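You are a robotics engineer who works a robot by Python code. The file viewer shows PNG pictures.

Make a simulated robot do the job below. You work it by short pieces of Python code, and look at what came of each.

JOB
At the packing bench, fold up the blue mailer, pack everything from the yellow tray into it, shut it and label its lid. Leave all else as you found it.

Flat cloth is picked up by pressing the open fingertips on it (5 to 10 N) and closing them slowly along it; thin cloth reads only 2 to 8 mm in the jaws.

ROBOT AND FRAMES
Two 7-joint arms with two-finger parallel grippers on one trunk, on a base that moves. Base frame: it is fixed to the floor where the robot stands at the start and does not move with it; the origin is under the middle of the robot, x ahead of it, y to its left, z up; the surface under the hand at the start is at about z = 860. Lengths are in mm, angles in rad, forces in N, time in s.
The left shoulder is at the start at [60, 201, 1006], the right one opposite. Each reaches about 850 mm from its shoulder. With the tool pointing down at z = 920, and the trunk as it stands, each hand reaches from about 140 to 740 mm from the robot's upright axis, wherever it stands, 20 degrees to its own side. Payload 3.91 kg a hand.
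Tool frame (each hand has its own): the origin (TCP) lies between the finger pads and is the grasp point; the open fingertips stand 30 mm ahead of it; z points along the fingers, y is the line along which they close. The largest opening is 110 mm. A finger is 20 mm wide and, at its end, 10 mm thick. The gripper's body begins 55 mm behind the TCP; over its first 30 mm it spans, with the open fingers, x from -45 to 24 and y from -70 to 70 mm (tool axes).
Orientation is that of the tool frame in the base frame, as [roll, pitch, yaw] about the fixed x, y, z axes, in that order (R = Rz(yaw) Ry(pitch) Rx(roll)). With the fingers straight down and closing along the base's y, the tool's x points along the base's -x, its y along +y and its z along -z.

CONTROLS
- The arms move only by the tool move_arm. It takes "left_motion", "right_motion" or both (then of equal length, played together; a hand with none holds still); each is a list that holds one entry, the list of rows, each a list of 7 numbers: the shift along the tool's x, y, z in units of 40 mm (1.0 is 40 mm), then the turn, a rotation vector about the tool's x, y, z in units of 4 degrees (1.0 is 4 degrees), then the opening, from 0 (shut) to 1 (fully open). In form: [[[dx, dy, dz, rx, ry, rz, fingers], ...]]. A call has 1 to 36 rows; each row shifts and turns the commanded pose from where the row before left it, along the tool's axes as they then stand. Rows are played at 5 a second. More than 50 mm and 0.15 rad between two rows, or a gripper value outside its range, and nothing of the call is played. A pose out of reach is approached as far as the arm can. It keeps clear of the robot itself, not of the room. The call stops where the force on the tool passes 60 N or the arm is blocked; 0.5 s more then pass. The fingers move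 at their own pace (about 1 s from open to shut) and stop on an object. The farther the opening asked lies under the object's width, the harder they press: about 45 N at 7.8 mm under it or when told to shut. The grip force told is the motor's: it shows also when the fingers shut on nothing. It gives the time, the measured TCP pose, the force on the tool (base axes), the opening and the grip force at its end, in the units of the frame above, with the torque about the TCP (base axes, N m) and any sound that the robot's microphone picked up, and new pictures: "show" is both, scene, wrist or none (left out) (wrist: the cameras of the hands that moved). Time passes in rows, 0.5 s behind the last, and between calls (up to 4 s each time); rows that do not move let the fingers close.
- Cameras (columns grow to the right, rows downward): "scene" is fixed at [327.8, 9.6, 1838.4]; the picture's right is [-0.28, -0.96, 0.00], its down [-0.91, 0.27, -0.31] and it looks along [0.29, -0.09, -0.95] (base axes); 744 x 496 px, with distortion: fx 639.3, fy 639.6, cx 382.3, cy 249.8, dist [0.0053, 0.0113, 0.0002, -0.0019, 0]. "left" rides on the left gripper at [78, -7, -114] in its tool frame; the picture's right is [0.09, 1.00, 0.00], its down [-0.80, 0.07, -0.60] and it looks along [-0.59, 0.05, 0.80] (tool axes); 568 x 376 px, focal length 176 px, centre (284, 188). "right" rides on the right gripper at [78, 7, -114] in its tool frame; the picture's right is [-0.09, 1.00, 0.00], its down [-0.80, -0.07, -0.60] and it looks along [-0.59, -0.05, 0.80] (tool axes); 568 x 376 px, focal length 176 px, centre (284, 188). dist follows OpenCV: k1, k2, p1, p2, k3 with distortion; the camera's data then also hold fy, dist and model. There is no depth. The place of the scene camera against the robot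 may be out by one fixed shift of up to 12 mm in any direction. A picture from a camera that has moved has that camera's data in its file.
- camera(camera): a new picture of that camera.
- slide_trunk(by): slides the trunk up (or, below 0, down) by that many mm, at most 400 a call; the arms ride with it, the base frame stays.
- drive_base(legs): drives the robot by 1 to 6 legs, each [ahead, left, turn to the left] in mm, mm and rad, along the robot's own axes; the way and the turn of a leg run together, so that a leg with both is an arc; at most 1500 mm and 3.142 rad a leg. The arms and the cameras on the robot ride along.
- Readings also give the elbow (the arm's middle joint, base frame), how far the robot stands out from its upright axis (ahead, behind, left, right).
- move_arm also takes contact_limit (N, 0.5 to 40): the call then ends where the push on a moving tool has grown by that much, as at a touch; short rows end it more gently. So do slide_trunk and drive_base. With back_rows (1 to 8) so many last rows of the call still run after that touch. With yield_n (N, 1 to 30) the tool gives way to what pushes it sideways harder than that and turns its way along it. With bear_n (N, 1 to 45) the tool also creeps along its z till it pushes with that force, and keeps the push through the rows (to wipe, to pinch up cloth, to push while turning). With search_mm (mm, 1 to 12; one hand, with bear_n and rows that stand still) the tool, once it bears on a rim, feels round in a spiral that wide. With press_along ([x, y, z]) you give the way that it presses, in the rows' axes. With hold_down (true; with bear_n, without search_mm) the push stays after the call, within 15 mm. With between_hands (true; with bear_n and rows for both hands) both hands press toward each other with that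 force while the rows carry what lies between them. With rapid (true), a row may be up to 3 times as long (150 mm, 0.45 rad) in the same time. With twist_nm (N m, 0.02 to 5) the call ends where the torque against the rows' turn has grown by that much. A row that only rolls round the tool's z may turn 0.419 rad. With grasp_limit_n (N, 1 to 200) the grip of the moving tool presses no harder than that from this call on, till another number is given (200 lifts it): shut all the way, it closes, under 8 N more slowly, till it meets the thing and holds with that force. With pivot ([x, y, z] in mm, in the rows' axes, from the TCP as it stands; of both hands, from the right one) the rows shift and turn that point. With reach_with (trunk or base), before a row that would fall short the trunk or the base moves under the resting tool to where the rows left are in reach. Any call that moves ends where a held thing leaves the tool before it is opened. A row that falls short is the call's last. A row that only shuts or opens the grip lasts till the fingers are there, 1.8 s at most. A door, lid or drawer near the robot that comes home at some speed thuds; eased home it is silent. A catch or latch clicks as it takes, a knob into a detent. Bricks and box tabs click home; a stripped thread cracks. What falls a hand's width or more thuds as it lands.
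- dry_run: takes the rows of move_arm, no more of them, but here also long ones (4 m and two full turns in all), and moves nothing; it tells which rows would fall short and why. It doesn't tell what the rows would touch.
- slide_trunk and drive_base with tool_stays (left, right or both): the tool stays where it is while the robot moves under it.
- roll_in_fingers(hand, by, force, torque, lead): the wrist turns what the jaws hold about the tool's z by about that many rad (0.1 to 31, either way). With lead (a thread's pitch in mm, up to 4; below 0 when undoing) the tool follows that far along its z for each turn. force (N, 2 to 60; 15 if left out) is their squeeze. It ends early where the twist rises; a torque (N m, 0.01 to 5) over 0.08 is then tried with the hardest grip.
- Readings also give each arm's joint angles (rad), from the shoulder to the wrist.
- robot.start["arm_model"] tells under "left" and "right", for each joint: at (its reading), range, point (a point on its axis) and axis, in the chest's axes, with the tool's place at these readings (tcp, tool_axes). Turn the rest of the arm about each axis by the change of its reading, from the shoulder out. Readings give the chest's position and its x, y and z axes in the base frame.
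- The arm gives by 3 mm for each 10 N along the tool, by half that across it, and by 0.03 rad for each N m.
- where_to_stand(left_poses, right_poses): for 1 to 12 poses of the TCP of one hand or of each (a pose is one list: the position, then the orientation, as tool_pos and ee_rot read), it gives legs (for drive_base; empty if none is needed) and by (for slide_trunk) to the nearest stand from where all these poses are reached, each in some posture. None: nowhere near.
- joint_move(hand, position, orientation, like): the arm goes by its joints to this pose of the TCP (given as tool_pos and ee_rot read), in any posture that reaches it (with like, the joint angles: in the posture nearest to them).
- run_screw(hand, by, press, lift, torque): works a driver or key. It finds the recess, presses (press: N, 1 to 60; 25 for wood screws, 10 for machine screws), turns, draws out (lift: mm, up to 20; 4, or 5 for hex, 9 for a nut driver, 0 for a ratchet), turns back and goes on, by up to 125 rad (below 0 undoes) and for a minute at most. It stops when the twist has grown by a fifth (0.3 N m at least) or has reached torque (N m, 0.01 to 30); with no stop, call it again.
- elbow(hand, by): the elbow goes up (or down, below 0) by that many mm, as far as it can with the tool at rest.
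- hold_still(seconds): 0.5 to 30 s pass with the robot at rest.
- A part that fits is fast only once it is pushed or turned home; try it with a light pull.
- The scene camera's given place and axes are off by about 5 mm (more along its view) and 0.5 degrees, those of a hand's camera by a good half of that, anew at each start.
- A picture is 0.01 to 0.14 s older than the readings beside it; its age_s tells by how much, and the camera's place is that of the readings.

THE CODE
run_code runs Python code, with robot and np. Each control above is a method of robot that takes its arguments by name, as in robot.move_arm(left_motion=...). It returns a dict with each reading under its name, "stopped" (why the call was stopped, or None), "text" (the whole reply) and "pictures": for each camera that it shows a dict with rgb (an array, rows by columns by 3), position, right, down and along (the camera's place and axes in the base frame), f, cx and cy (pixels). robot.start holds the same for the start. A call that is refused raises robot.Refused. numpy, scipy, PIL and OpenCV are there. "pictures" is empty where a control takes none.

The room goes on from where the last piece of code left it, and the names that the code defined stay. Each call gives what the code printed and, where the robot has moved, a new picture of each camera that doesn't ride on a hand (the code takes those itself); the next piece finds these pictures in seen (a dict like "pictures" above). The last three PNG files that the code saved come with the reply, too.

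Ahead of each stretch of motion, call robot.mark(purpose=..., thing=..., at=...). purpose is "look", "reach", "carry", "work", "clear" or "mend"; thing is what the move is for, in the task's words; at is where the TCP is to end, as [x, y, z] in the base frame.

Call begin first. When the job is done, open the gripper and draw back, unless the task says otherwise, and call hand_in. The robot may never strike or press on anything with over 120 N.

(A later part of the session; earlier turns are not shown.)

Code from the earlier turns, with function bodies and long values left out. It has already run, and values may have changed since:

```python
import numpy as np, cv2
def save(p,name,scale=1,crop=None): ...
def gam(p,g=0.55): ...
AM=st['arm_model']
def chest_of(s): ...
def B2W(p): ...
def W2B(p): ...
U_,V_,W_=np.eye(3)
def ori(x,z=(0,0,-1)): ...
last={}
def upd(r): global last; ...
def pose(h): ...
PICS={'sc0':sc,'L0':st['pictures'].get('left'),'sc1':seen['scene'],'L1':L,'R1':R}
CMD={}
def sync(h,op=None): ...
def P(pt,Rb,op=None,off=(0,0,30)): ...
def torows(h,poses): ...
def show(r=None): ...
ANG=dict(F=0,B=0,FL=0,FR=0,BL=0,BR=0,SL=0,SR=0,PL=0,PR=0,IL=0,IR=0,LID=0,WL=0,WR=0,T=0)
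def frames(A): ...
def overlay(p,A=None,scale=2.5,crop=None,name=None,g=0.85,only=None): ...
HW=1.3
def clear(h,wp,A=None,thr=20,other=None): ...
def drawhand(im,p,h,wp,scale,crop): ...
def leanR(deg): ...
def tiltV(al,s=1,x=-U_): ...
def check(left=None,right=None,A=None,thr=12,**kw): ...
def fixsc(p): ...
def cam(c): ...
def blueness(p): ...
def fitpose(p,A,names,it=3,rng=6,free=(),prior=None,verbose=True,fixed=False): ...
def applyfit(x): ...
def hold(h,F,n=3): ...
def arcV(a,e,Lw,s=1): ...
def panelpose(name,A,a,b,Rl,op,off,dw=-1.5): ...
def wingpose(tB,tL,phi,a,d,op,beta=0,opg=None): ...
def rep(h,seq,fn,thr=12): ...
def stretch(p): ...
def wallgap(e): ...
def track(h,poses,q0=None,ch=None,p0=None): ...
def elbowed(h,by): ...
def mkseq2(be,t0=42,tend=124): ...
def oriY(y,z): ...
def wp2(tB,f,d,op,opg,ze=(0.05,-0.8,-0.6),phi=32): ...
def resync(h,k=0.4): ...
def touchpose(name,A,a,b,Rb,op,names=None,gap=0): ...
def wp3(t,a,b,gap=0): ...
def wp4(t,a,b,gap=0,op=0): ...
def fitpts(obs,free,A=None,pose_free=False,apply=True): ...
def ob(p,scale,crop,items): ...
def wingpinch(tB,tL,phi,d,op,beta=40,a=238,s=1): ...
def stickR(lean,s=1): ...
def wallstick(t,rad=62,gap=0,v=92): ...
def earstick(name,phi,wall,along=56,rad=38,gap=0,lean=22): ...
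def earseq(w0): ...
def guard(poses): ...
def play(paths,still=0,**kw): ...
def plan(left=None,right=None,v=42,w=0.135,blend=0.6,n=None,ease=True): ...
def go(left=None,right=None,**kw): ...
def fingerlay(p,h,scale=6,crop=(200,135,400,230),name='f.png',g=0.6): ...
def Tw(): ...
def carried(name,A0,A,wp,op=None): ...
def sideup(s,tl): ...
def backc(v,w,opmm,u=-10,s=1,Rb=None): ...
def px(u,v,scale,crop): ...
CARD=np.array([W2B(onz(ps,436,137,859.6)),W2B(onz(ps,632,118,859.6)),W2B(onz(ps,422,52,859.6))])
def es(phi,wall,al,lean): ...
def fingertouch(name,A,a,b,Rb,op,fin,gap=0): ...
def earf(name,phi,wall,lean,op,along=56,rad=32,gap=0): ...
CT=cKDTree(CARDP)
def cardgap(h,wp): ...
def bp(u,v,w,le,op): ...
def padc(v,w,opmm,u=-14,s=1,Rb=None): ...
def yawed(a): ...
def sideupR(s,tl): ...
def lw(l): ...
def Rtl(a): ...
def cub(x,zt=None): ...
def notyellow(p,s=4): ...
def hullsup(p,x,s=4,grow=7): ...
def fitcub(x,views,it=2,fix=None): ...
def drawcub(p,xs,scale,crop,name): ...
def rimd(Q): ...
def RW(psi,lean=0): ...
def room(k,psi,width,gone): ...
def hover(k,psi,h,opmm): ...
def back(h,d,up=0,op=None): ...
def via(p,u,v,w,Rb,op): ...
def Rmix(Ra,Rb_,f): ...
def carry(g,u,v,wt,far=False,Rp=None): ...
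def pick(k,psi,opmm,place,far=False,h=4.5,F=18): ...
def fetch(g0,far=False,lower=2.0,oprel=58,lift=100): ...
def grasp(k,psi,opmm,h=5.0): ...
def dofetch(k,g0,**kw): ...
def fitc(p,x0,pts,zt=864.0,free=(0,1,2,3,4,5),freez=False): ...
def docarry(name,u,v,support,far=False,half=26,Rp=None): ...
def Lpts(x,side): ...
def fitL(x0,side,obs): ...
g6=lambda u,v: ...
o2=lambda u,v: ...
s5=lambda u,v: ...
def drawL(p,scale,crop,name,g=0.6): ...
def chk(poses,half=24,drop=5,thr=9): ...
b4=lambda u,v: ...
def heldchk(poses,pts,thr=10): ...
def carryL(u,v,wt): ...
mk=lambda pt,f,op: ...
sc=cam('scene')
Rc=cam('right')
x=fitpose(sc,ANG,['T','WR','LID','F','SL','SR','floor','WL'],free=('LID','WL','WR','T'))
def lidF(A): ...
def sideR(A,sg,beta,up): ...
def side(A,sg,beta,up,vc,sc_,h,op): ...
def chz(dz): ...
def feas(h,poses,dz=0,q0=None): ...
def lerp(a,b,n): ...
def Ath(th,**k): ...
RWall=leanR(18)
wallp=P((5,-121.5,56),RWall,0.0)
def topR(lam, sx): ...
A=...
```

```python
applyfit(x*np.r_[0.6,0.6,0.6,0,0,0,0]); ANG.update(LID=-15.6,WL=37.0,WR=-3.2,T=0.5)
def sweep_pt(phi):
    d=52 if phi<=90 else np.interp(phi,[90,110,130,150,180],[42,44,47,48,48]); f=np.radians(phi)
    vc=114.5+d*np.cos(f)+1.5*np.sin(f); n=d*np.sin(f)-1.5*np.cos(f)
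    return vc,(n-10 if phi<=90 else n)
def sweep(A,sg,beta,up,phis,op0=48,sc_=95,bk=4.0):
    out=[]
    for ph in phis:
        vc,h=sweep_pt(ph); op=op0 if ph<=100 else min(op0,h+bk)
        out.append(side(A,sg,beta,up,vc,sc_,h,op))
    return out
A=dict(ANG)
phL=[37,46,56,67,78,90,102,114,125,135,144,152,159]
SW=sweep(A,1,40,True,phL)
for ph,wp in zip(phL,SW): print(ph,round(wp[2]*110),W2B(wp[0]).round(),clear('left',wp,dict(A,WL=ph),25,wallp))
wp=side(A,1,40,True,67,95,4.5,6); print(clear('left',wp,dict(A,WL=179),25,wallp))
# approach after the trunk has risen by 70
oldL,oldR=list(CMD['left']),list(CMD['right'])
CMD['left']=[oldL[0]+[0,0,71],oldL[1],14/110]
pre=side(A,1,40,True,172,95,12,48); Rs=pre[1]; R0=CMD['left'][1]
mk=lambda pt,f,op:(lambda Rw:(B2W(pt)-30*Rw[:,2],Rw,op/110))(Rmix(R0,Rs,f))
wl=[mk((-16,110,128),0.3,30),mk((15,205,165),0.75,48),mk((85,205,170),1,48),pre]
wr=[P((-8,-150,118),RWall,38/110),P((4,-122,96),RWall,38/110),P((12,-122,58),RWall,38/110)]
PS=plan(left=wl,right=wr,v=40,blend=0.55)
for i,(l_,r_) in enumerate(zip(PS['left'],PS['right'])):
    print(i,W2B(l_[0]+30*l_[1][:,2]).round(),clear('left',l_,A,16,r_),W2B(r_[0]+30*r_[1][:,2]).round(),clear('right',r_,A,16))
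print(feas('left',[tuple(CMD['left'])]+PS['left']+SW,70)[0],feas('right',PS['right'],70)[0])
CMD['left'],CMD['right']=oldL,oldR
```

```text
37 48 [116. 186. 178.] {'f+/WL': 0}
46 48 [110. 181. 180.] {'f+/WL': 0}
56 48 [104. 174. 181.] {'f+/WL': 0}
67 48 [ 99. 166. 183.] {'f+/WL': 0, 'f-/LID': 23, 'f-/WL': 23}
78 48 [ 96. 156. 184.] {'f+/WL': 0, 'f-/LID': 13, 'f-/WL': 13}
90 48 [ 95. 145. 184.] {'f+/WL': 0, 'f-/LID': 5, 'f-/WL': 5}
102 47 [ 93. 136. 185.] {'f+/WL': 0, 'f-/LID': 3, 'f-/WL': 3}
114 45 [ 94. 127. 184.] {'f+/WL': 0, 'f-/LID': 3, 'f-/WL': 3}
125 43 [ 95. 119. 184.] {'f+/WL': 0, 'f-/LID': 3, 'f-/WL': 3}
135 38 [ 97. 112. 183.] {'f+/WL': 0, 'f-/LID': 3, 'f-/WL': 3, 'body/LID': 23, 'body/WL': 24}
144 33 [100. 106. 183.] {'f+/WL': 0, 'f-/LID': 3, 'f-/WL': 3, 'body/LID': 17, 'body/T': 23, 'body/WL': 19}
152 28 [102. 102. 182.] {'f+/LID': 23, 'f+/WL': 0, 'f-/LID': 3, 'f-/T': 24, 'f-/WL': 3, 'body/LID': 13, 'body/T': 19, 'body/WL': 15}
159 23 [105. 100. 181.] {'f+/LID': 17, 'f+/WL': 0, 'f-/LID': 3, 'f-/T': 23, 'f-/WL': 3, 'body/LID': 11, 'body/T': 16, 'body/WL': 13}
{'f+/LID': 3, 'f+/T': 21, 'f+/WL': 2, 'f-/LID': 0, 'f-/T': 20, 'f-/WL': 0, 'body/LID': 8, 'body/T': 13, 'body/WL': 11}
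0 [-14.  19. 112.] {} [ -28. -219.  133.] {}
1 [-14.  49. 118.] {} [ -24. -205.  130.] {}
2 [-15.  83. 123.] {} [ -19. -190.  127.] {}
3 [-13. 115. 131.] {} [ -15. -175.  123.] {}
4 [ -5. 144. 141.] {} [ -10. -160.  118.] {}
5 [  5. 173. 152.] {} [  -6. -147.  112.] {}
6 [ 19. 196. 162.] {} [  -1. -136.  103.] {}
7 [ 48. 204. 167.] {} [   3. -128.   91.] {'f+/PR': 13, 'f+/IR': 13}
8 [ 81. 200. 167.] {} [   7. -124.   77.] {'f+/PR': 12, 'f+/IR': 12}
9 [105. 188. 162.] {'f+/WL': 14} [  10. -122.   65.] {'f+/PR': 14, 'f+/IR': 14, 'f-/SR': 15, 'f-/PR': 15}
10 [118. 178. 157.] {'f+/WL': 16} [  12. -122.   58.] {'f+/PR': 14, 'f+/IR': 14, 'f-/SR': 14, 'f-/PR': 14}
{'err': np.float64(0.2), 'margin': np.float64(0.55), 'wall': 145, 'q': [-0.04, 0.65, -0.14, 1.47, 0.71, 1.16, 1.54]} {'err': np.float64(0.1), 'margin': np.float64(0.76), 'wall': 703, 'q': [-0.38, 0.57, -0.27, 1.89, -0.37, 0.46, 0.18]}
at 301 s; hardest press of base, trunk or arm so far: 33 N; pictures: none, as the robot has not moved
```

```python
p,Rt,_=CMD['left']
robot.mark(purpose='clear',thing='brass angle',at=(p+[0,0,71]).round().tolist())
r=play({'left':[(p+[0,0,1.0],Rt,14/110)]},grasp_limit_n=200)
r=upd(robot.slide_trunk(by=70,tool_stays='right')); show(r); sync('left'); sync('right')
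pre=side(A,1,40,True,169,95,16,48); Rs=pre[1]; R0=CMD['left'][1]
mk=lambda pt,f,op:(lambda Rw:(B2W(pt)-30*Rw[:,2],Rw,op/110))(Rmix(R0,Rs,f))
wl=[mk((-16,110,130),0.3,30),mk((15,200,162),0.75,48),mk((80,202,166),1,48),pre]
PS=plan(left=wl,right=wr,v=40,blend=0.55)
PS['right'].append((PS['right'][-1][0],PS['right'][-1][1],0.0)); PS['left'].append(PS['left'][-1])
bad=[(i,c) for i,(l_,r_) in enumerate(zip(PS['left'],PS['right'])) for c in [clear('left',l_,A,8,r_)] if c]; print(bad)
d=robot.dry_run(left_motion=[torows('left',PS['left'])],right_motion=[torows('right',PS['right'])]); print(d['text'])
```

```text
left tip [-12.5  -1.1  40.3] z [-0.002 -0.005 -1.   ] x [ 0. -1.  0.] F [ 0.   0.2 -0.5] M [-0.01  0.05  0.03] w 13.6 g 0.1 err [ 0.7 -1.3  0.8] q [-0.79  0.76 -0.29  1.55 -0.11  1.04  2.46]
right tip [ -30.5 -227.3  134.6] z [ 0.316  0.054 -0.947] x [-0.91 -0.25 -0.32] F [-0.9 -0.4  0.1] M [-0.   -0.03  0.01] w 43.7 g 0.1 err [-0.3 -0.3 -0.4] q [-0.11  0.19 -0.13  1.72 -0.21  0.94 -0.5 ]
t 302.0 stopped: None ["left joints allow a turn about the tool's z of: [6.109, -1.396]", 'hardest press of base, trunk or arm so far: 33 N', 'stops so far: 3, the hardest at 74 N']
left tip [-12.4  -1.6 109.9] z [-0.002 -0.005 -1.   ] x [ 0. -1.  0.] F [-0.1 -0.2 -0.4] M [ 0.03 -0.02 -0.01] w 13.6 g 0.0 err [ 0.9 -1.8 70.4] q [-0.78  0.76 -0.29  1.56 -0.12  1.04  2.46]
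right tip [ -30.7 -227.5  134.1] z [ 0.314  0.054 -0.948] x [-0.91 -0.25 -0.32] F [-1.   0.   0.5] M [0.   0.01 0.02] w 43.7 g 0.1 err [-0.4 -0.5 -0.9] q [-0.05  0.28 -0.15  1.84 -0.2   0.71 -0.53]
t 303.8 stopped: None ['hardest press of base, trunk or arm so far: 33 N', 'stops so far: 3, the hardest at 74 N']
[]
every row is in reach
at 304 s; hardest press of base, trunk or arm so far: 33 N; pictures: scene
```

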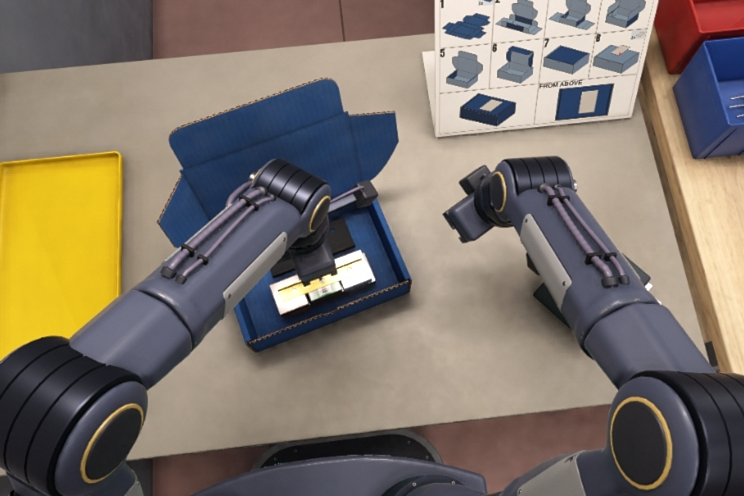

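```python
PS['right'][-1]=(PS['right'][-1][0],PS['right'][-1][1],6.5/110)
robot.mark(purpose='reach',thing="mailer's left wing and right wall",at=pre[0].round().tolist())
r=play(PS,show='wrist')
Lc=cam('left'); sc=cam('scene'); PICS['Lpre']=Lc
overlay(Lc,ANG,2,None,'l.png'); overlay(cam('right'),ANG,2,None,'r.png')
x=fitpose(sc,ANG,['T','WR','LID','F','SL','SR','floor','WL'],free=('LID','WL','WR','T'))
xl=fitpose(Lc,ANG,['T','LID','F','SL','floor','WL'],free=('LID','WL'))
```

```text
left tip [112.5 177.5 158.8] z [-0.177 -0.767 -0.616] x [ 0.22 -0.64  0.74] F [0.4 0.7 0.2] M [ 0.   -0.05  0.01] w 47.9 g 0.0 err [-1.8  2.1  0.4] q [ 0.12  0.6  -0.2   1.45  0.68  1.32  1.42]
right tip [  13.9 -121.    60.2] z [ 0.312  0.006 -0.95 ] x [-0.95 -0.   -0.31] F [-0.1 -0.7  0.4] M [0.   0.   0.02] w 8.9 g 27.0 err [1.8 0.8 2.2] q [-0.37  0.56 -0.25  1.9  -0.37  0.46  0.17]
t 307.8 stopped: None ["left joints allow a turn about the tool's z of: [5.585, -1.745]", "right joints allow a turn about the tool's z of: [4.014, -3.665]", 'hardest press of base, trunk or arm so far: 33 N', 'stops so far: 3, the hardest at 74 N']
fit 382 pts du,dv,dth [-0.53  1.77 -0.25] {'LID': np.float64(-15.2), 'WL': np.float64(42.9), 'WR': np.float64(-2.9), 'T': np.float64(-1.1)} med 0.49
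fit 224 pts du,dv,dth [-0.54  2.14  0.14] {'LID': np.float64(-14.1), 'WL': np.float64(37.0)} med 0.46
at 308 s; hardest press of base, trunk or arm so far: 33 N; pictures: scene, l.png, r.png
```

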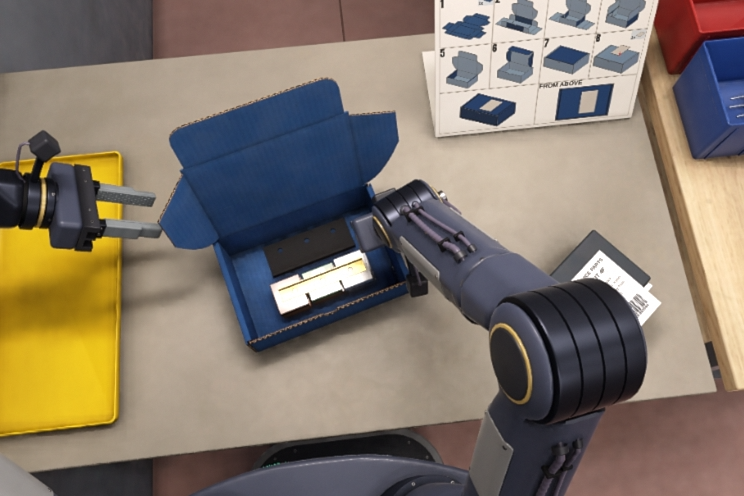

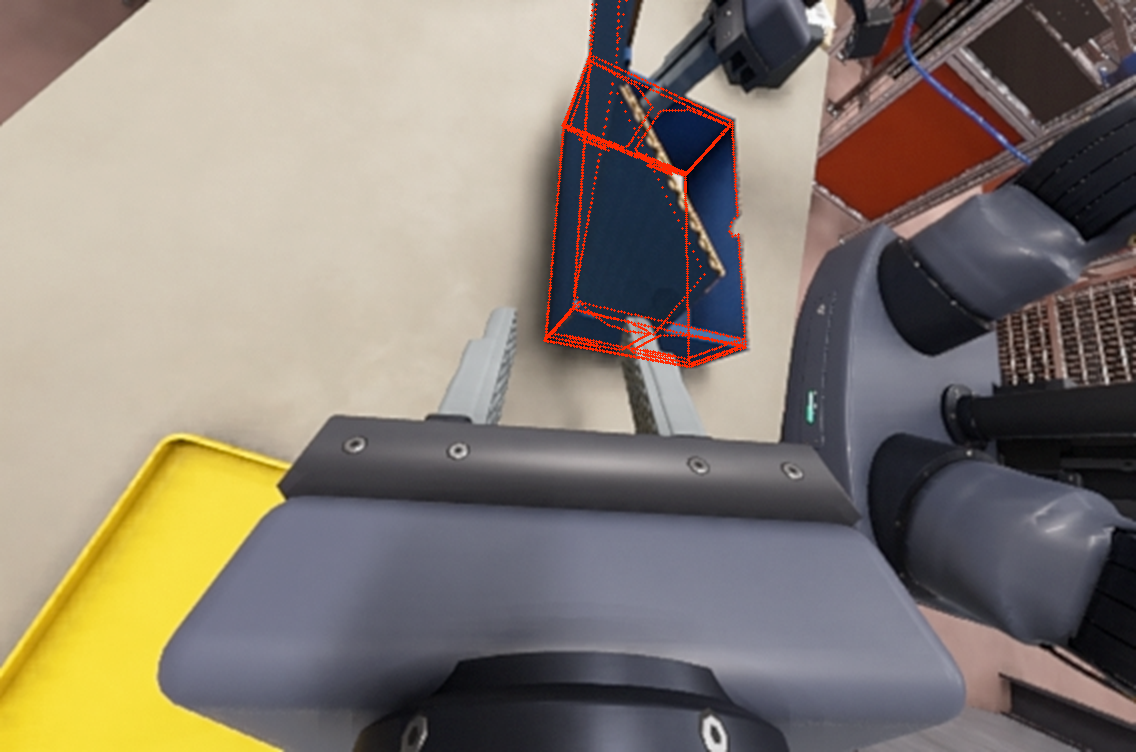

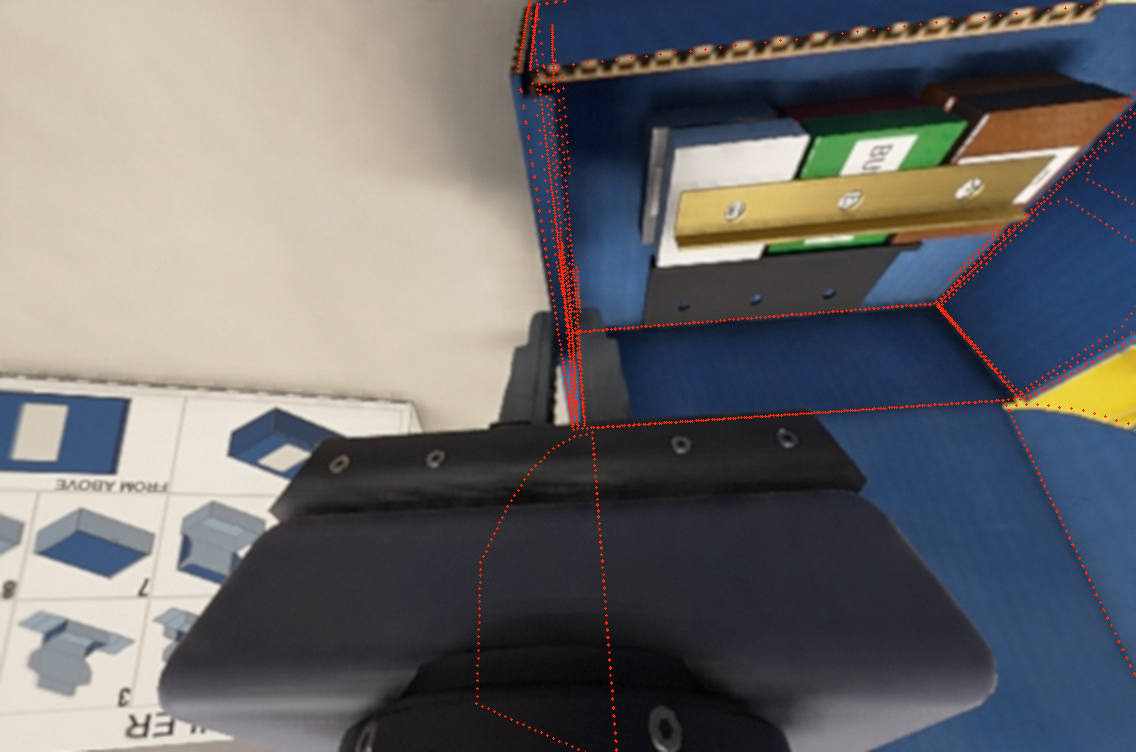

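```python
applyfit([-0.4,1.8,0]); ANG.update(LID=-14.3,WL=37.5,T=-1.0)
A=dict(ANG); SW=sweep(A,1,40,True,[40,52,65,78,90,102,114,125,135,144,152,159])
robot.mark(purpose='work',thing="mailer's left wing",at=SW[-1][0].round().tolist())
r=play({'left':SW},contact_limit=15,show='wrist')
overlay(cam('left'),dict(A,WL=159),2,None,'l.png',only=['LID','WL','T','F'])
```

```text
left tip [ 94.6  78.3 164.1] z [-0.159 -0.765 -0.625] x [ 0.2  -0.64  0.74] F [-0.3  2.5  0.3] M [ 0.02 -0.   -0.02] w 22.7 g 1.0 err [-3.1  1.6  1.1] q [-0.05  0.61 -0.15  1.53  0.72  1.12  1.52]
right tip [  13.2 -123.6   59.7] z [ 0.308 -0.002 -0.951] x [-0.95  0.   -0.31] F [-0.2 -2.2  0.9] M [-0.12 -0.13 -0.2 ] w 8.9 g 27.4 err [0.8 0.2 1.7] q [-0.38  0.56 -0.26  1.9  -0.38  0.46  0.18]
t 312.6 stopped: None ["left joints allow a turn about the tool's z of: [5.76, -1.571]", 'hardest press of base, trunk or arm so far: 33 N', 'stops so far: 3, the hardest at 74 N']
at 313 s; hardest press of base, trunk or arm so far: 33 N; pictures: scene, l.png
```

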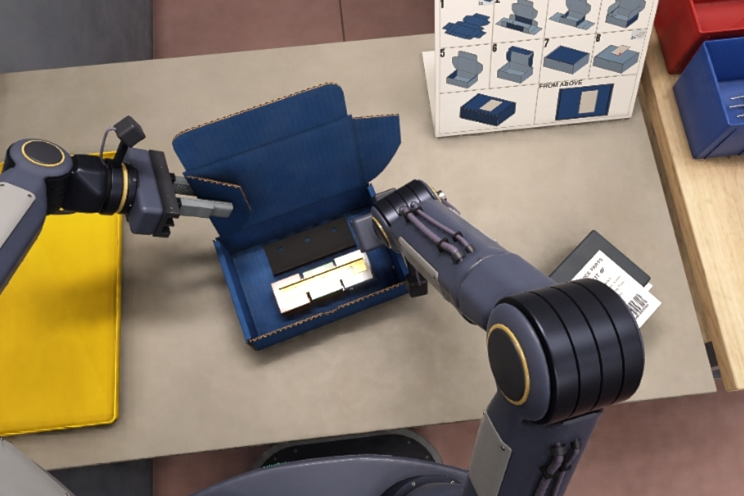

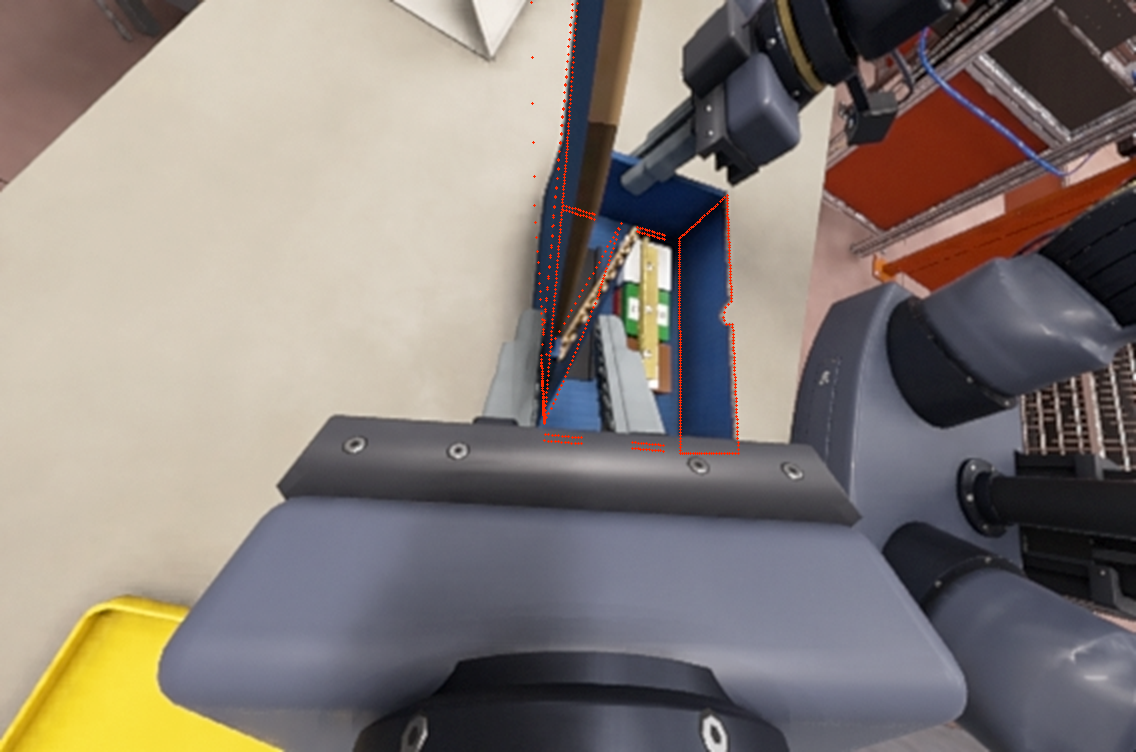

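```python
Q=[side(A,1,40,True,68,95,12,16),side(A,1,40,True,67,95,6.0,9)]
robot.mark(purpose='work',thing="mailer's left wing",at=Q[-1][0].round().tolist())
r=play({'left':Q},show='wrist')
overlay(cam('left'),dict(A,WL=176),2,None,'l.png',only=['LID','WL','T','F'])
```

```text
left tip [101.4  75.5 163.1] z [-0.157 -0.77  -0.619] x [ 0.19 -0.64  0.75] F [ 0.5  2.1 -0.5] M [-0.04 -0.1  -0.17] w 8.5 g 18.3 err [-2.   2.1  1.5] q [-0.04  0.63 -0.14  1.5   0.72  1.12  1.51]
right tip [  13.1 -123.2   59.7] z [ 0.309  0.004 -0.951] x [-0.95 -0.   -0.31] F [-0.6 -2.1  0. ] M [-0.08 -0.   -0.01] w 8.9 g 26.2 err [0.7 0.5 1.7] q [-0.38  0.56 -0.26  1.9  -0.38  0.46  0.18]
t 313.6 stopped: None ["left joints allow a turn about the tool's z of: [5.76, -1.571]", 'hardest press of base, trunk or arm so far: 33 N', 'stops so far: 3, the hardest at 74 N']
at 314 s; hardest press of base, trunk or arm so far: 33 N; pictures: scene, l.png
```

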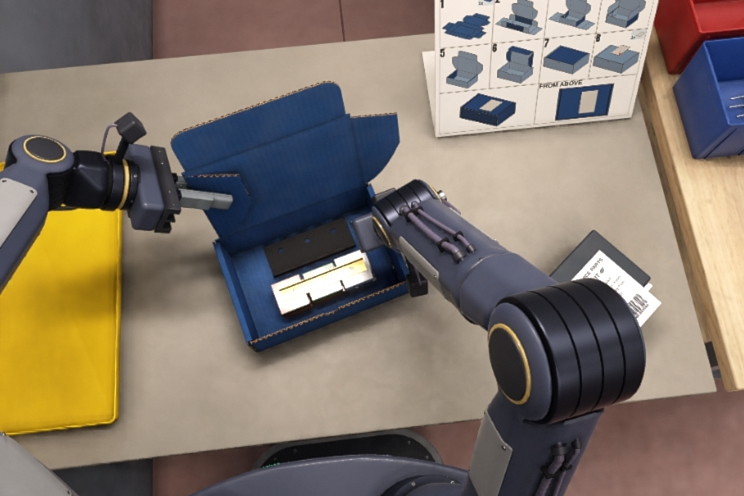

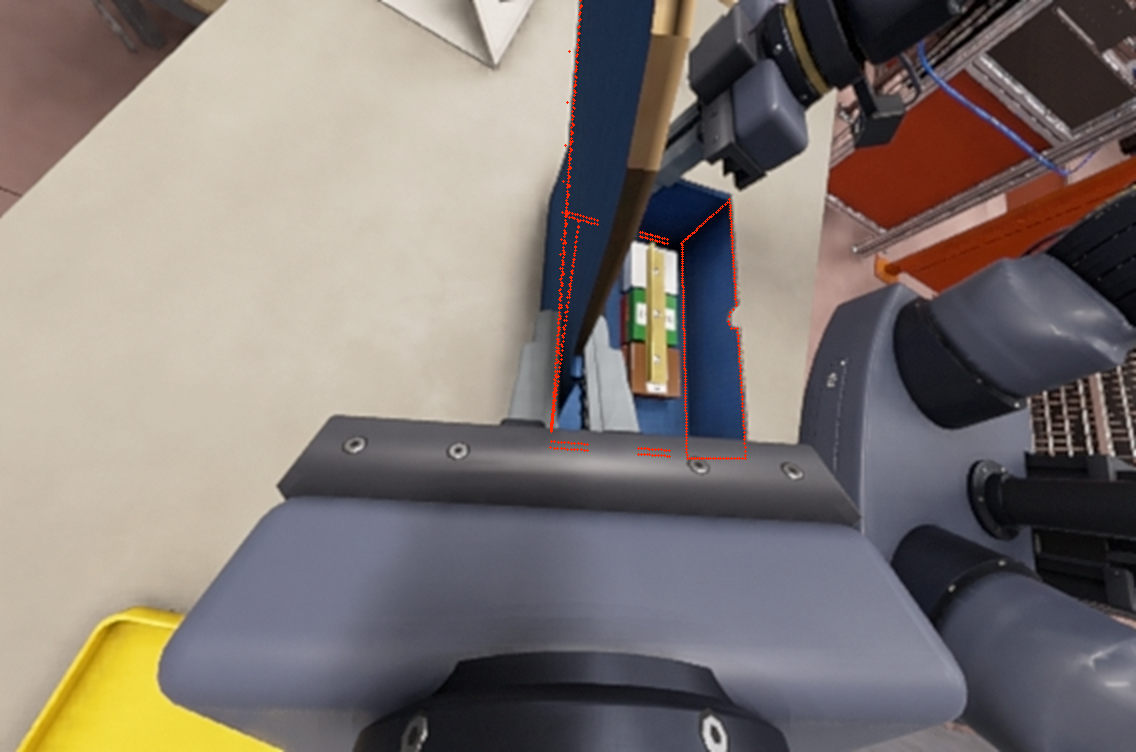

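```python
sc=cam('scene'); A0=dict(ANG,WL=174)
x=fitpose(sc,A0,['T','WR','LID','F','SL','SR','floor'],free=('LID','WR','T'))
ANG.update(WL=174); th0=180-ANG['B']-ANG['LID']; A0=dict(ANG); gL=tuple(CMD['left'])
A82=Ath(82)
preR=side(A82,-1,45,False,169,95,-21,48); R0=CMD['right'][1]
mk=lambda pt,f,op:(lambda Rw:(B2W(pt)-30*Rw[:,2],Rw,op/110))(Rmix(R0,preR[1],f))
wr=[mk((8,-123,80),0,36),mk((0,-135,115),0.1,40),mk((22,-205,160),0.7,48),mk((92,-212,175),1,48),preR]
Rr=plan(right=wr,v=40,blend=0.5)['right']; n=len(Rr); print(n)
ths=th0+(82-th0)*np.clip((np.arange(n)+1)/9,0,1)
Ll=[carried('LID',A0,Ath(t),gL) for t in ths]
for t,l_,r_ in zip(ths,Ll,Rr): print(round(t),W2B(r_[0]+30*r_[1][:,2]).round(),clear('right',r_,Ath(t),18,l_),cardgap('right',r_))
phR=[-3,6,16,27,39,52,65,78,90,102,114,125,135,144,152,159]
SWR=sweep(A82,-1,45,False,phR)
for ph,wp in zip(phR,SWR): print(ph,round(wp[2]*110),clear('right',wp,dict(A82,WR=ph),15,Ll[-1]),cardgap('right',wp))
print(feas('right',Rr+SWR)[0],feas('left',Ll)[0])
print(robot.dry_run(right_motion=[torows('right',Rr+SWR)])['text'])
```

```text
fit 356 pts du,dv,dth [-0.39 -1.12 -0.12] {'LID': np.float64(-14.6), 'WR': np.float64(-2.2), 'T': np.float64(2.8)} med 0.5
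16
102 [  10. -124.   69.] {'f+/BR': 10, 'f+/FR': 12, 'f+/SR': 11, 'f+/PR': 4, 'f+/IR': 4, 'f-/BR': 11, 'f-/FR': 13, 'f-/SR': 8, 'f-/PR': 8, 'f-/IR': 15} 207
100 [   6. -127.   90.] {'f+/PR': 13, 'f+/IR': 13} 207
97 [   2. -136.  112.] {} 208
95 [   4. -145.  121.] {} 201
92 [   8. -154.  127.] {} 193
90 [  11. -164.  133.] {} 186
87 [  14. -173.  139.] {} 179
85 [  17. -182.  145.] {} 174
82 [  19. -192.  151.] {} 169
82 [  22. -201.  157.] {} 162
82 [  34. -206.  162.] {} 150
82 [  52. -208.  166.] {} 128
82 [  71. -209.  170.] {} 104
82 [  89. -207.  173.] {} 83
82 [ 105. -190.  172.] {'f+/WR': 2} 71
82 [ 114. -176.  170.] {'f+/WR': 6} 67
-3 48 {'f+/WR': -1} 74
6 48 {'f+/WR': 0} 81
16 48 {'f+/WR': 0} 89
27 48 {'f+/WR': 0} 98
39 48 {'f+/WR': 0} 108
52 48 {'f+/WR': 0} 118
65 48 {'f+/WR': 0} 128
78 48 {'f+/WR': 0, 'f-/LID': 13, 'f-/WR': 13} 135
90 48 {'f+/WR': 0, 'f-/LID': 5, 'f-/WR': 5} 141
102 47 {'f+/WR': 0, 'f-/LID': 3, 'f-/WR': 3} 145
114 45 {'f+/WR': 0, 'f-/LID': 3, 'f-/WR': 3} 148
125 43 {'f+/WR': 0, 'f-/LID': 3, 'f-/WR': 3, 'body/T': 14} 151
135 38 {'f+/WR': 0, 'f-/LID': 3, 'f-/WR': 3, 'body/T': 7} 152
144 33 {'f+/WR': 0, 'f-/LID': 3, 'f-/WR': 3, 'body/LID': 12, 'body/T': 2} 152
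152 28 {'f+/WR': 0, 'f-/LID': 3, 'f-/WR': 3, 'body/LID': 9, 'body/T': 0, 'body/WR': 12} 151
159 23 {'f+/WR': 0, 'f-/LID': 3, 'f-/WR': 3, 'body/LID': 8, 'body/T': -1, 'body/WR': 10} 149
{'err': np.float64(0.1), 'margin': np.float64(0.46), 'wall': 708, 'q': [0.32, 0.76, 0.52, 1.33, 0.1, 1.18, -1.82]} {'err': np.float64(0.1), 'margin': np.float64(0.8), 'wall': 168, 'q': [-0.05, 0.43, -0.06, 1.85, 0.82, 0.71, 1.11]}
every row is in reach
at 314 s; hardest press of base, trunk or arm so far: 33 N; pictures: scene
```

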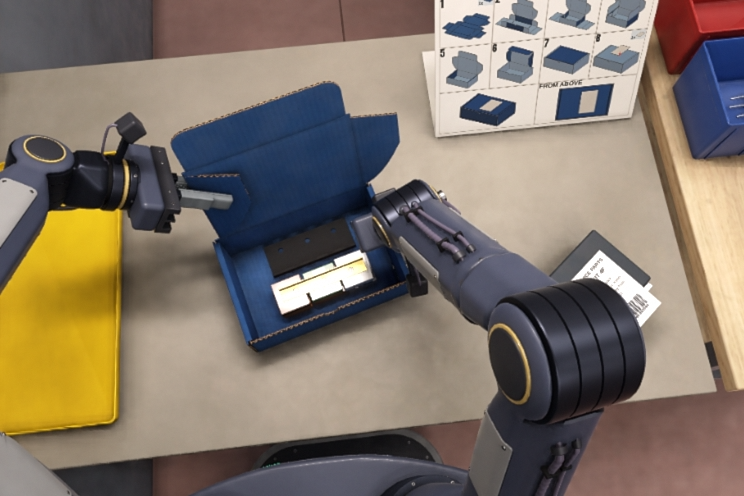

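```python
preR=side(A82,-1,40,True,170,95,-22,48); R0=CMD['right'][1]
mk=lambda pt,f,op:(lambda Rw:(B2W(pt)-30*Rw[:,2],Rw,op/110))(Rmix(R0,preR[1],f))
oldR=list(CMD['right']); r0=(oldR[0]+[0,0,1.5],oldR[1],36/110); CMD['right']=list(r0)
wr=[mk((8,-123,84),0,36),mk((0,-138,118),0.12,40),mk((22,-205,158),0.68,48),mk((80,-214,172),0.95,48),mk((114,-204,172),1,48),preR]
Rr=[r0]+plan(right=wr,v=40,blend=0.45)['right']; n=len(Rr); print(n); CMD['right']=oldR
f_=np.clip((np.arange(n))/10,0,1); ths=th0+(82-th0)*(f_*f_*(3-2*f_))
Ll=[carried('LID',A0,Ath(t),gL) for t in ths]
for t,l_,r_ in zip(ths,Ll,Rr): print(round(t),W2B(r_[0]+30*r_[1][:,2]).round(),clear('right',r_,Ath(t),15,l_),cardgap('right',r_))
SWR=sweep(A82,-1,40,True,phR)
for ph,wp in list(zip(phR,SWR))[-4:]: print(ph,round(wp[2]*110),clear('right',wp,dict(A82,WR=ph),15,Ll[-1]),cardgap('right',wp))
print(feas('right',Rr+SWR)[0],feas('left',Ll)[0])
print(robot.dry_run(right_motion=[torows('right',Rr+SWR)])['text'])
```

```text
18
105 [  12. -124.   60.] {'f+/PR': 11, 'f+/IR': 11} 198
104 [   9. -125.   78.] {'f+/PR': 11, 'f+/IR': 11} 204
103 [   4. -130.  100.] {} 210
100 [   1. -139.  116.] {} 213
97 [   2. -148.  123.] {} 210
94 [   5. -156.  128.] {} 200
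90 [   7. -165.  132.] {} 192
87 [  10. -173.  137.] {} 181
84 [  13. -181.  143.] {} 170
83 [  16. -190.  148.] {} 162
82 [  19. -198.  153.] {} 155
82 [  26. -205.  158.] {} 144
82 [  40. -208.  162.] {'f+/WR': 9} 127
82 [  55. -210.  166.] {} 110
82 [  71. -212.  170.] {} 93
82 [  94. -208.  172.] {} 72
82 [ 112. -191.  171.] {'f-/WR': 6} 60
82 [ 115. -176.  170.] {'f-/WR': 7} 62
135 38 {'f+/LID': 3, 'f+/WR': 3, 'f-/WR': 0} 145
144 33 {'f+/LID': 3, 'f+/WR': 3, 'f-/WR': 0} 145
152 28 {'f+/LID': 3, 'f+/WR': 3, 'f-/WR': 0, 'body/LID': 13} 145
159 23 {'f+/LID': 3, 'f+/WR': 3, 'f-/WR': 0, 'body/LID': 11, 'body/WR': 13} 144
{'err': np.float64(0.2), 'margin': np.float64(0.29), 'wall': 704, 'q': [-0.06, 0.74, -0.17, 1.31, 0.65, 1.33, 0.96]} {'err': np.float64(0.1), 'margin': np.float64(0.8), 'wall': 168, 'q': [-0.05, 0.43, -0.06, 1.85, 0.82, 0.71, 1.11]}
every row is in reach
at 314 s; hardest press of base, trunk or arm so far: 33 N; pictures: scene
```

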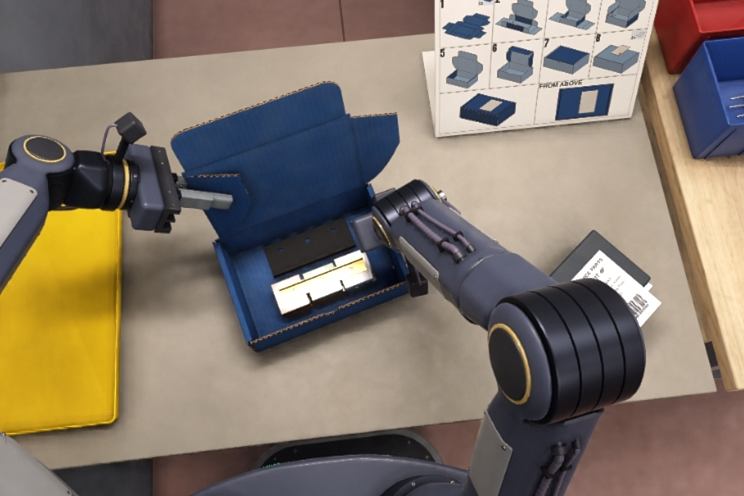

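```python
preR=side(A82,-1,40,True,172,95,-24,48)
CMD['right']=list(r0)
wr=[mk((8,-123,84),0,36),mk((0,-140,118),0.12,40),mk((20,-212,158),0.68,48),mk((80,-218,172),0.95,48),mk((118,-208,172),1,48),preR]
Rr=[r0]+plan(right=wr,v=40,blend=0.45,n=17)['right']; CMD['right']=oldR
robot.mark(purpose='work',thing="mailer's lid, and right hand to the right wing",at=Ll[-1][0].round().tolist())
r=play({'left':Ll,'right':Rr},show='wrist')
ANG.update(A82); sc=cam('scene'); Rc=cam('right')
x=fitpose(sc,ANG,['T','WR','LID','F','SL','SR','floor'],free=('LID','WR','T'))
xr=fitpose(Rc,ANG,['T','WR','LID','F','SR','floor'],free=('LID','WR'))
overlay(sc,ANG,3,(140,60,430,370),'a.png'); overlay(Rc,ANG,2,None,'r.png',only=['LID','WR','T','F','B','SR'])
```

```text
left tip [ 65.4  74.9 162.6] z [ 0.093 -0.766 -0.636] x [-0.11 -0.64  0.76] F [-0.2  2.3  2.8] M [-0.    0.06 -0.15] w 8.7 g 5.5 err [-3.   1.5 -0.5] q [-0.05  0.41 -0.06  1.88  0.83  0.7   1.1 ]
right tip [ 118.7 -179.3  171.1] z [ 0.084  0.765 -0.639] x [-0.11  0.64  0.76] F [ 0.6  0.3 -0.6] M [0.03 0.01 0.  ] w 47.4 g 0.0 err [ 1.5 -0.8  1.2] q [ 0.1   0.98 -0.18  0.72  0.63  1.68  1.04]
t 317.6 stopped: None ["left joints allow a turn about the tool's z of: [5.585, -2.094]", "right joints allow a turn about the tool's z of: [2.094, -4.363]", 'hardest press of base, trunk or arm so far: 33 N', 'stops so far: 3, the hardest at 74 N']
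fit 361 pts du,dv,dth [-4.42 -6.76  2.49] {'LID': np.float64(5.7), 'WR': np.float64(-2.4), 'T': np.float64(-0.9)} med 0.44
fit 269 pts du,dv,dth [-3.27 -5.16  2.5 ] {'LID': np.float64(8.4), 'WR': np.float64(-15.0)} med 0.5
at 318 s; hardest press of base, trunk or arm so far: 33 N; pictures: scene, a.png, r.png
```

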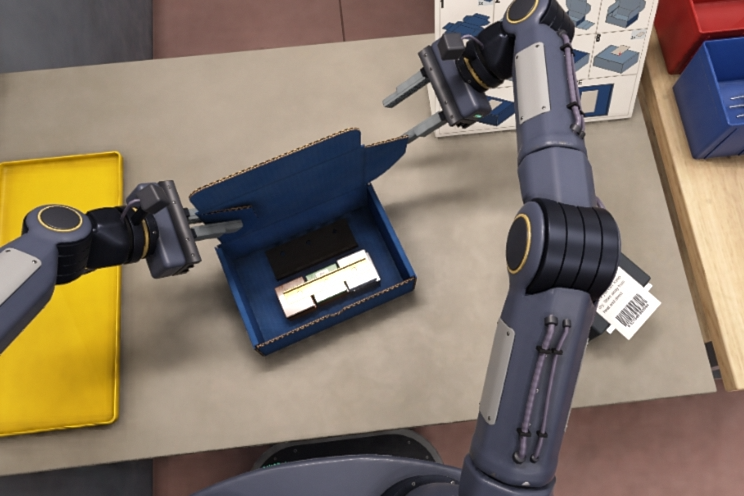

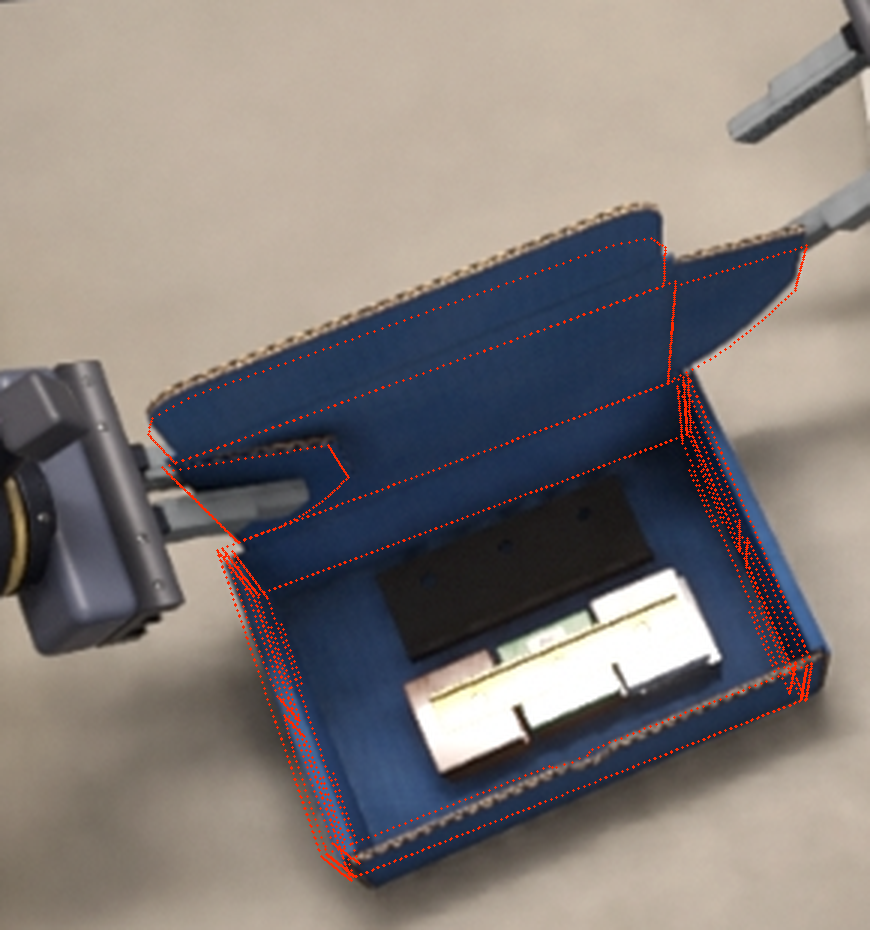

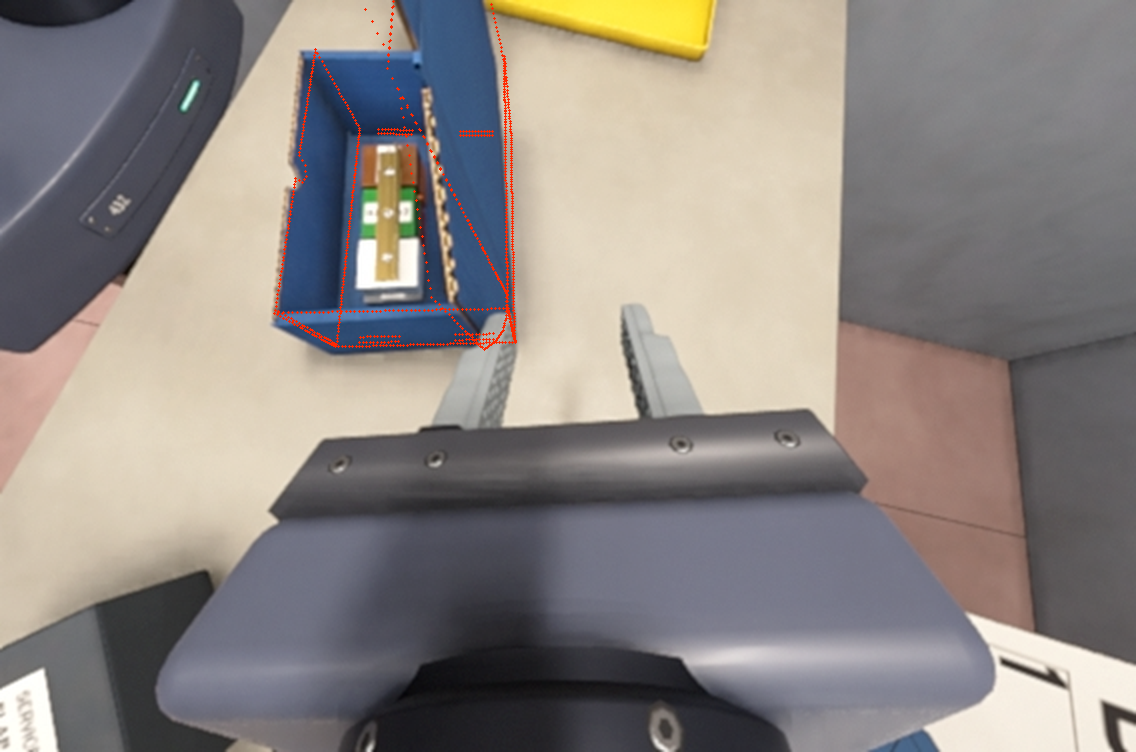

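```python
p,Rt,_=CMD['left']
robot.mark(purpose='work',thing="mailer's left wing",at=p.round().tolist())
r=play({'left':[(p,Rt,1.0/110)]},show='wrist')
sc=cam('scene'); Rc=cam('right'); applyfit(x*np.r_[1,1,0.5,0,0,0]); ANG.update(WL=178)
x=fitpose(sc,ANG,['T','WR','LID','F','SL','SR','floor'],free=('LID','WR','T'))
applyfit(x); ANG.update(LID=ANG['LID']+x[3],WR=-3,T=0)
x=fitpose(sc,ANG,['T','WR','LID','F','SL','SR','floor'],free=('LID','WR','T'))
xr=fitpose(Rc,ANG,['T','WR','LID','F','SR','floor'],free=('LID',))
overlay(sc,ANG,3,(140,60,430,370),'a.png'); overlay(Rc,ANG,2,None,'r.png',only=['LID','WR','T','F','B','SR']); print(ANG['LID'])
```

```text
left tip [ 65.4  74.9 162.6] z [ 0.093 -0.766 -0.636] x [-0.11 -0.64  0.76] F [-0.8  0.5  2.8] M [-0.02  0.1  -0.11] w 8.7 g 5.6 err [-3.   1.5 -0.5] q [-0.05  0.41 -0.06  1.88  0.83  0.7   1.1 ]
right tip [ 118.9 -179.2  171.4] z [ 0.085  0.765 -0.638] x [-0.11  0.64  0.76] F [ 0.3 -0.  -0.7] M [-0.02  0.01 -0.01] w 47.4 g 0.1 err [ 1.7 -0.8  1.5] q [ 0.1   0.98 -0.18  0.72  0.63  1.68  1.04]
t 322.8 stopped: None ["left joints allow a turn about the tool's z of: [5.585, -2.094]", 'hardest press of base, trunk or arm so far: 33 N', 'stops so far: 3, the hardest at 74 N']
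fit 364 pts du,dv,dth [ 0.01 -0.06  1.27] {'LID': np.float64(6.0), 'WR': np.float64(-2.6), 'T': np.float64(-1.9)} med 0.4
fit 362 pts du,dv,dth [-0.    0.02  0.01] {'LID': np.float64(5.9), 'WR': np.float64(-2.3), 'T': np.float64(-1.5)} med 0.46
fit 274 pts du,dv,dth [1.   1.53 0.01] {'LID': np.float64(7.3)} med 0.52
5.9984932834187585
at 323 s; hardest press of base, trunk or arm so far: 33 N; pictures: scene, a.png, r.png
```

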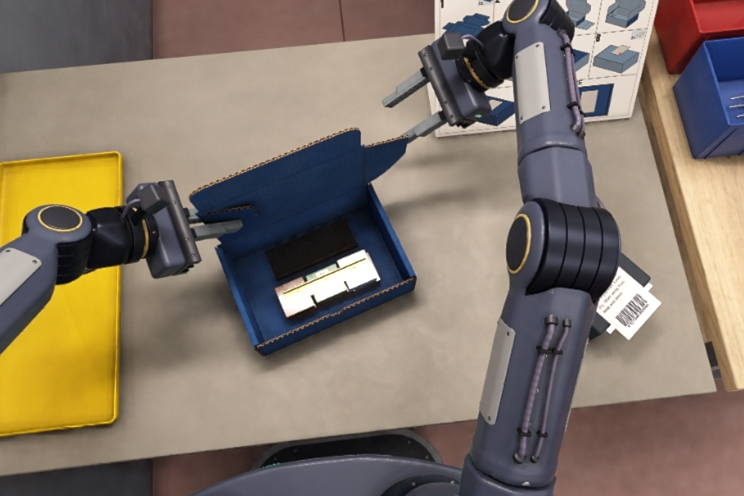

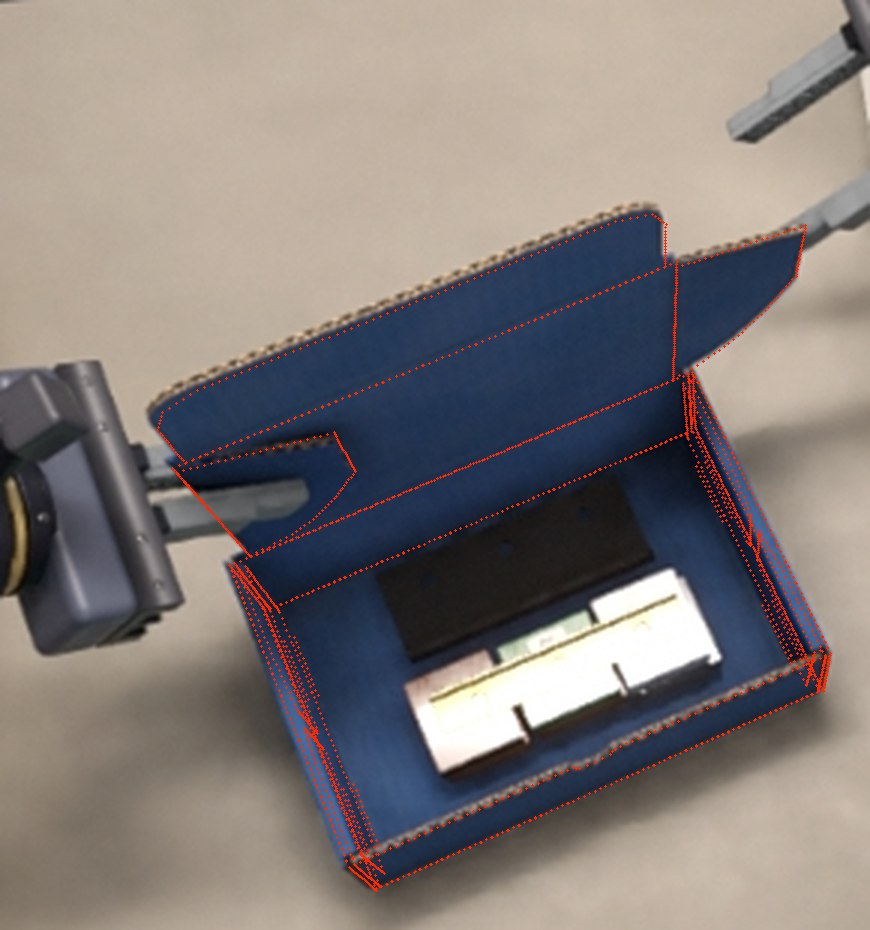

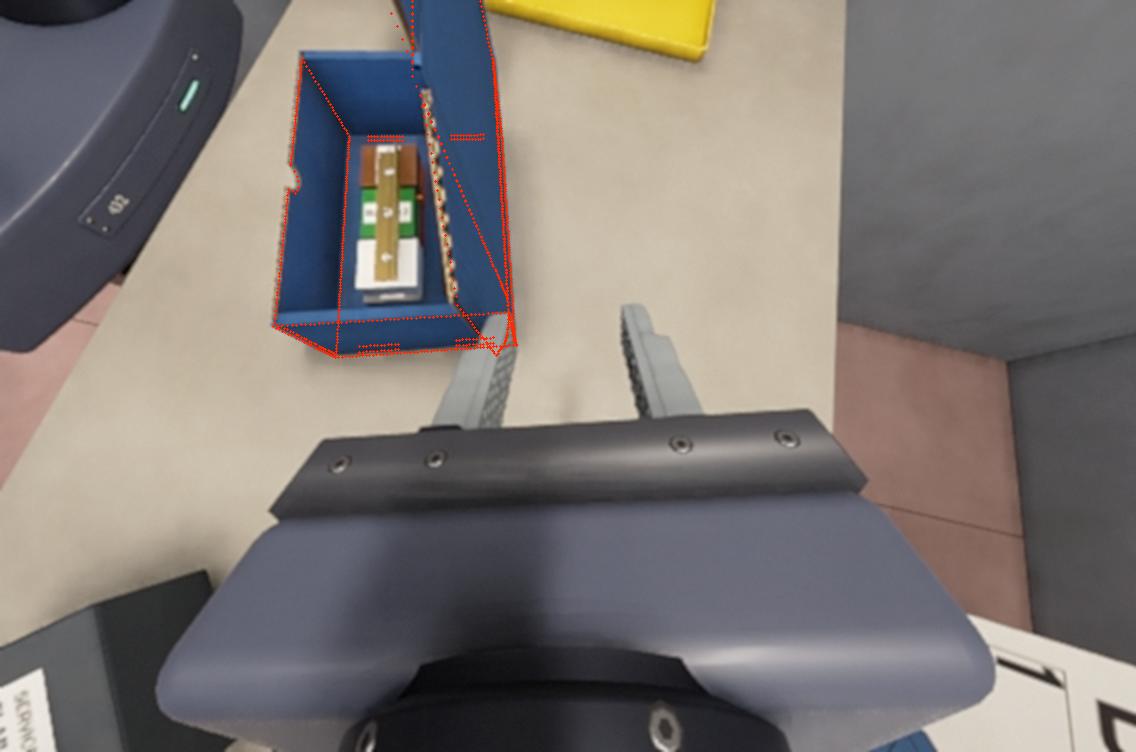

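```python
print(r['text'])
r2=upd(robot.hold_still(seconds=0.5)); show(r2)
print(torows('left',[(CMD['left'][0],CMD['left'][1],0.0)]))
save(gam(cam('left'),0.7),'l.png',5,(220,110,350,230))
```

```text
clock: 322.8
left_tool_pos: [676.4, 139.5, 1041.3]
left_ee_rot: [-2.925, -0.861, -1.633]
left_ft_force: [-0.8, 0.4, 2.8]
left_mean force: [-0.61, 0.99, 2.51]
left_moment: [-0.03, 0.1, -0.11]
left_grip_width: 8.7
left_grasp_force: 5.6
left_joint angles: [-0.047, 0.414, -0.056, 1.876, 0.827, 0.698, 1.103]
left_elbow: [418.0, 397.4, 1367.9]
right_tool_pos: [759.8, -153.7, 1050.2]
right_ee_rot: [2.928, -0.859, 1.839]
right_ft_force: [0.3, 0.0, -0.7]
right_mean force: [0.01, -0.02, -0.06]
right_moment: [-0.02, 0.01, -0.01]
right_grip_width: 47.4
right_grasp_force: 0.1
right_joint angles: [0.101, 0.984, -0.175, 0.716, 0.627, 1.682, 1.044]
right_elbow: [465.9, -212.1, 1240.7]
left joints allow a turn about the tool's z of: [5.585, -2.094]
trunk travel left (down, up): [-519.0, 71.0]
robot x, y, heading: [175.0, 133.1, -0.158]
stands out: [695.0, 287.0, 366.0, 397.0]
chest position: [178.1, 129.6, 1076.0]
chest axes: [[0.9868, -0.1617, -0.0022], [0.1617, 0.9868, 0.0001], [0.0022, -0.0004, 1.0]]
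hardest press of base, trunk or arm so far: 33 N
stops so far: 3, the hardest at 74 N
left tip [ 73.3  78.6 162.6] z [ 0.059 -0.769 -0.636] x [-0.13 -0.64  0.76] F [-1.3  1.4  3. ] M [-0.02  0.12 -0.16] w 8.7 g 5.7 err [-2.9  1.6 -0.5] q [-0.05  0.41 -0.06  1.88  0.83  0.7   1.1 ]
right tip [ 115.6 -177.7  171.3] z [ 0.119  0.761 -0.638] x [-0.08  0.65  0.76] F [ 0.6 -0.5 -0.8] M [ 0.01 -0.01 -0.01] w 47.4 g 0.2 err [ 1.7 -0.8  1.4] q [ 0.1   0.98 -0.18  0.72  0.63  1.68  1.04]
t 323.3 stopped: None ['hardest press of base, trunk or arm so far: 33 N', 'stops so far: 3, the hardest at 74 N']
[[0.0, 0.0, 0.0, 0.0, 0.0, 0.0, 0.0]]
at 323 s; hardest press of base, trunk or arm so far: 33 N; pictures: scene, l.png
```

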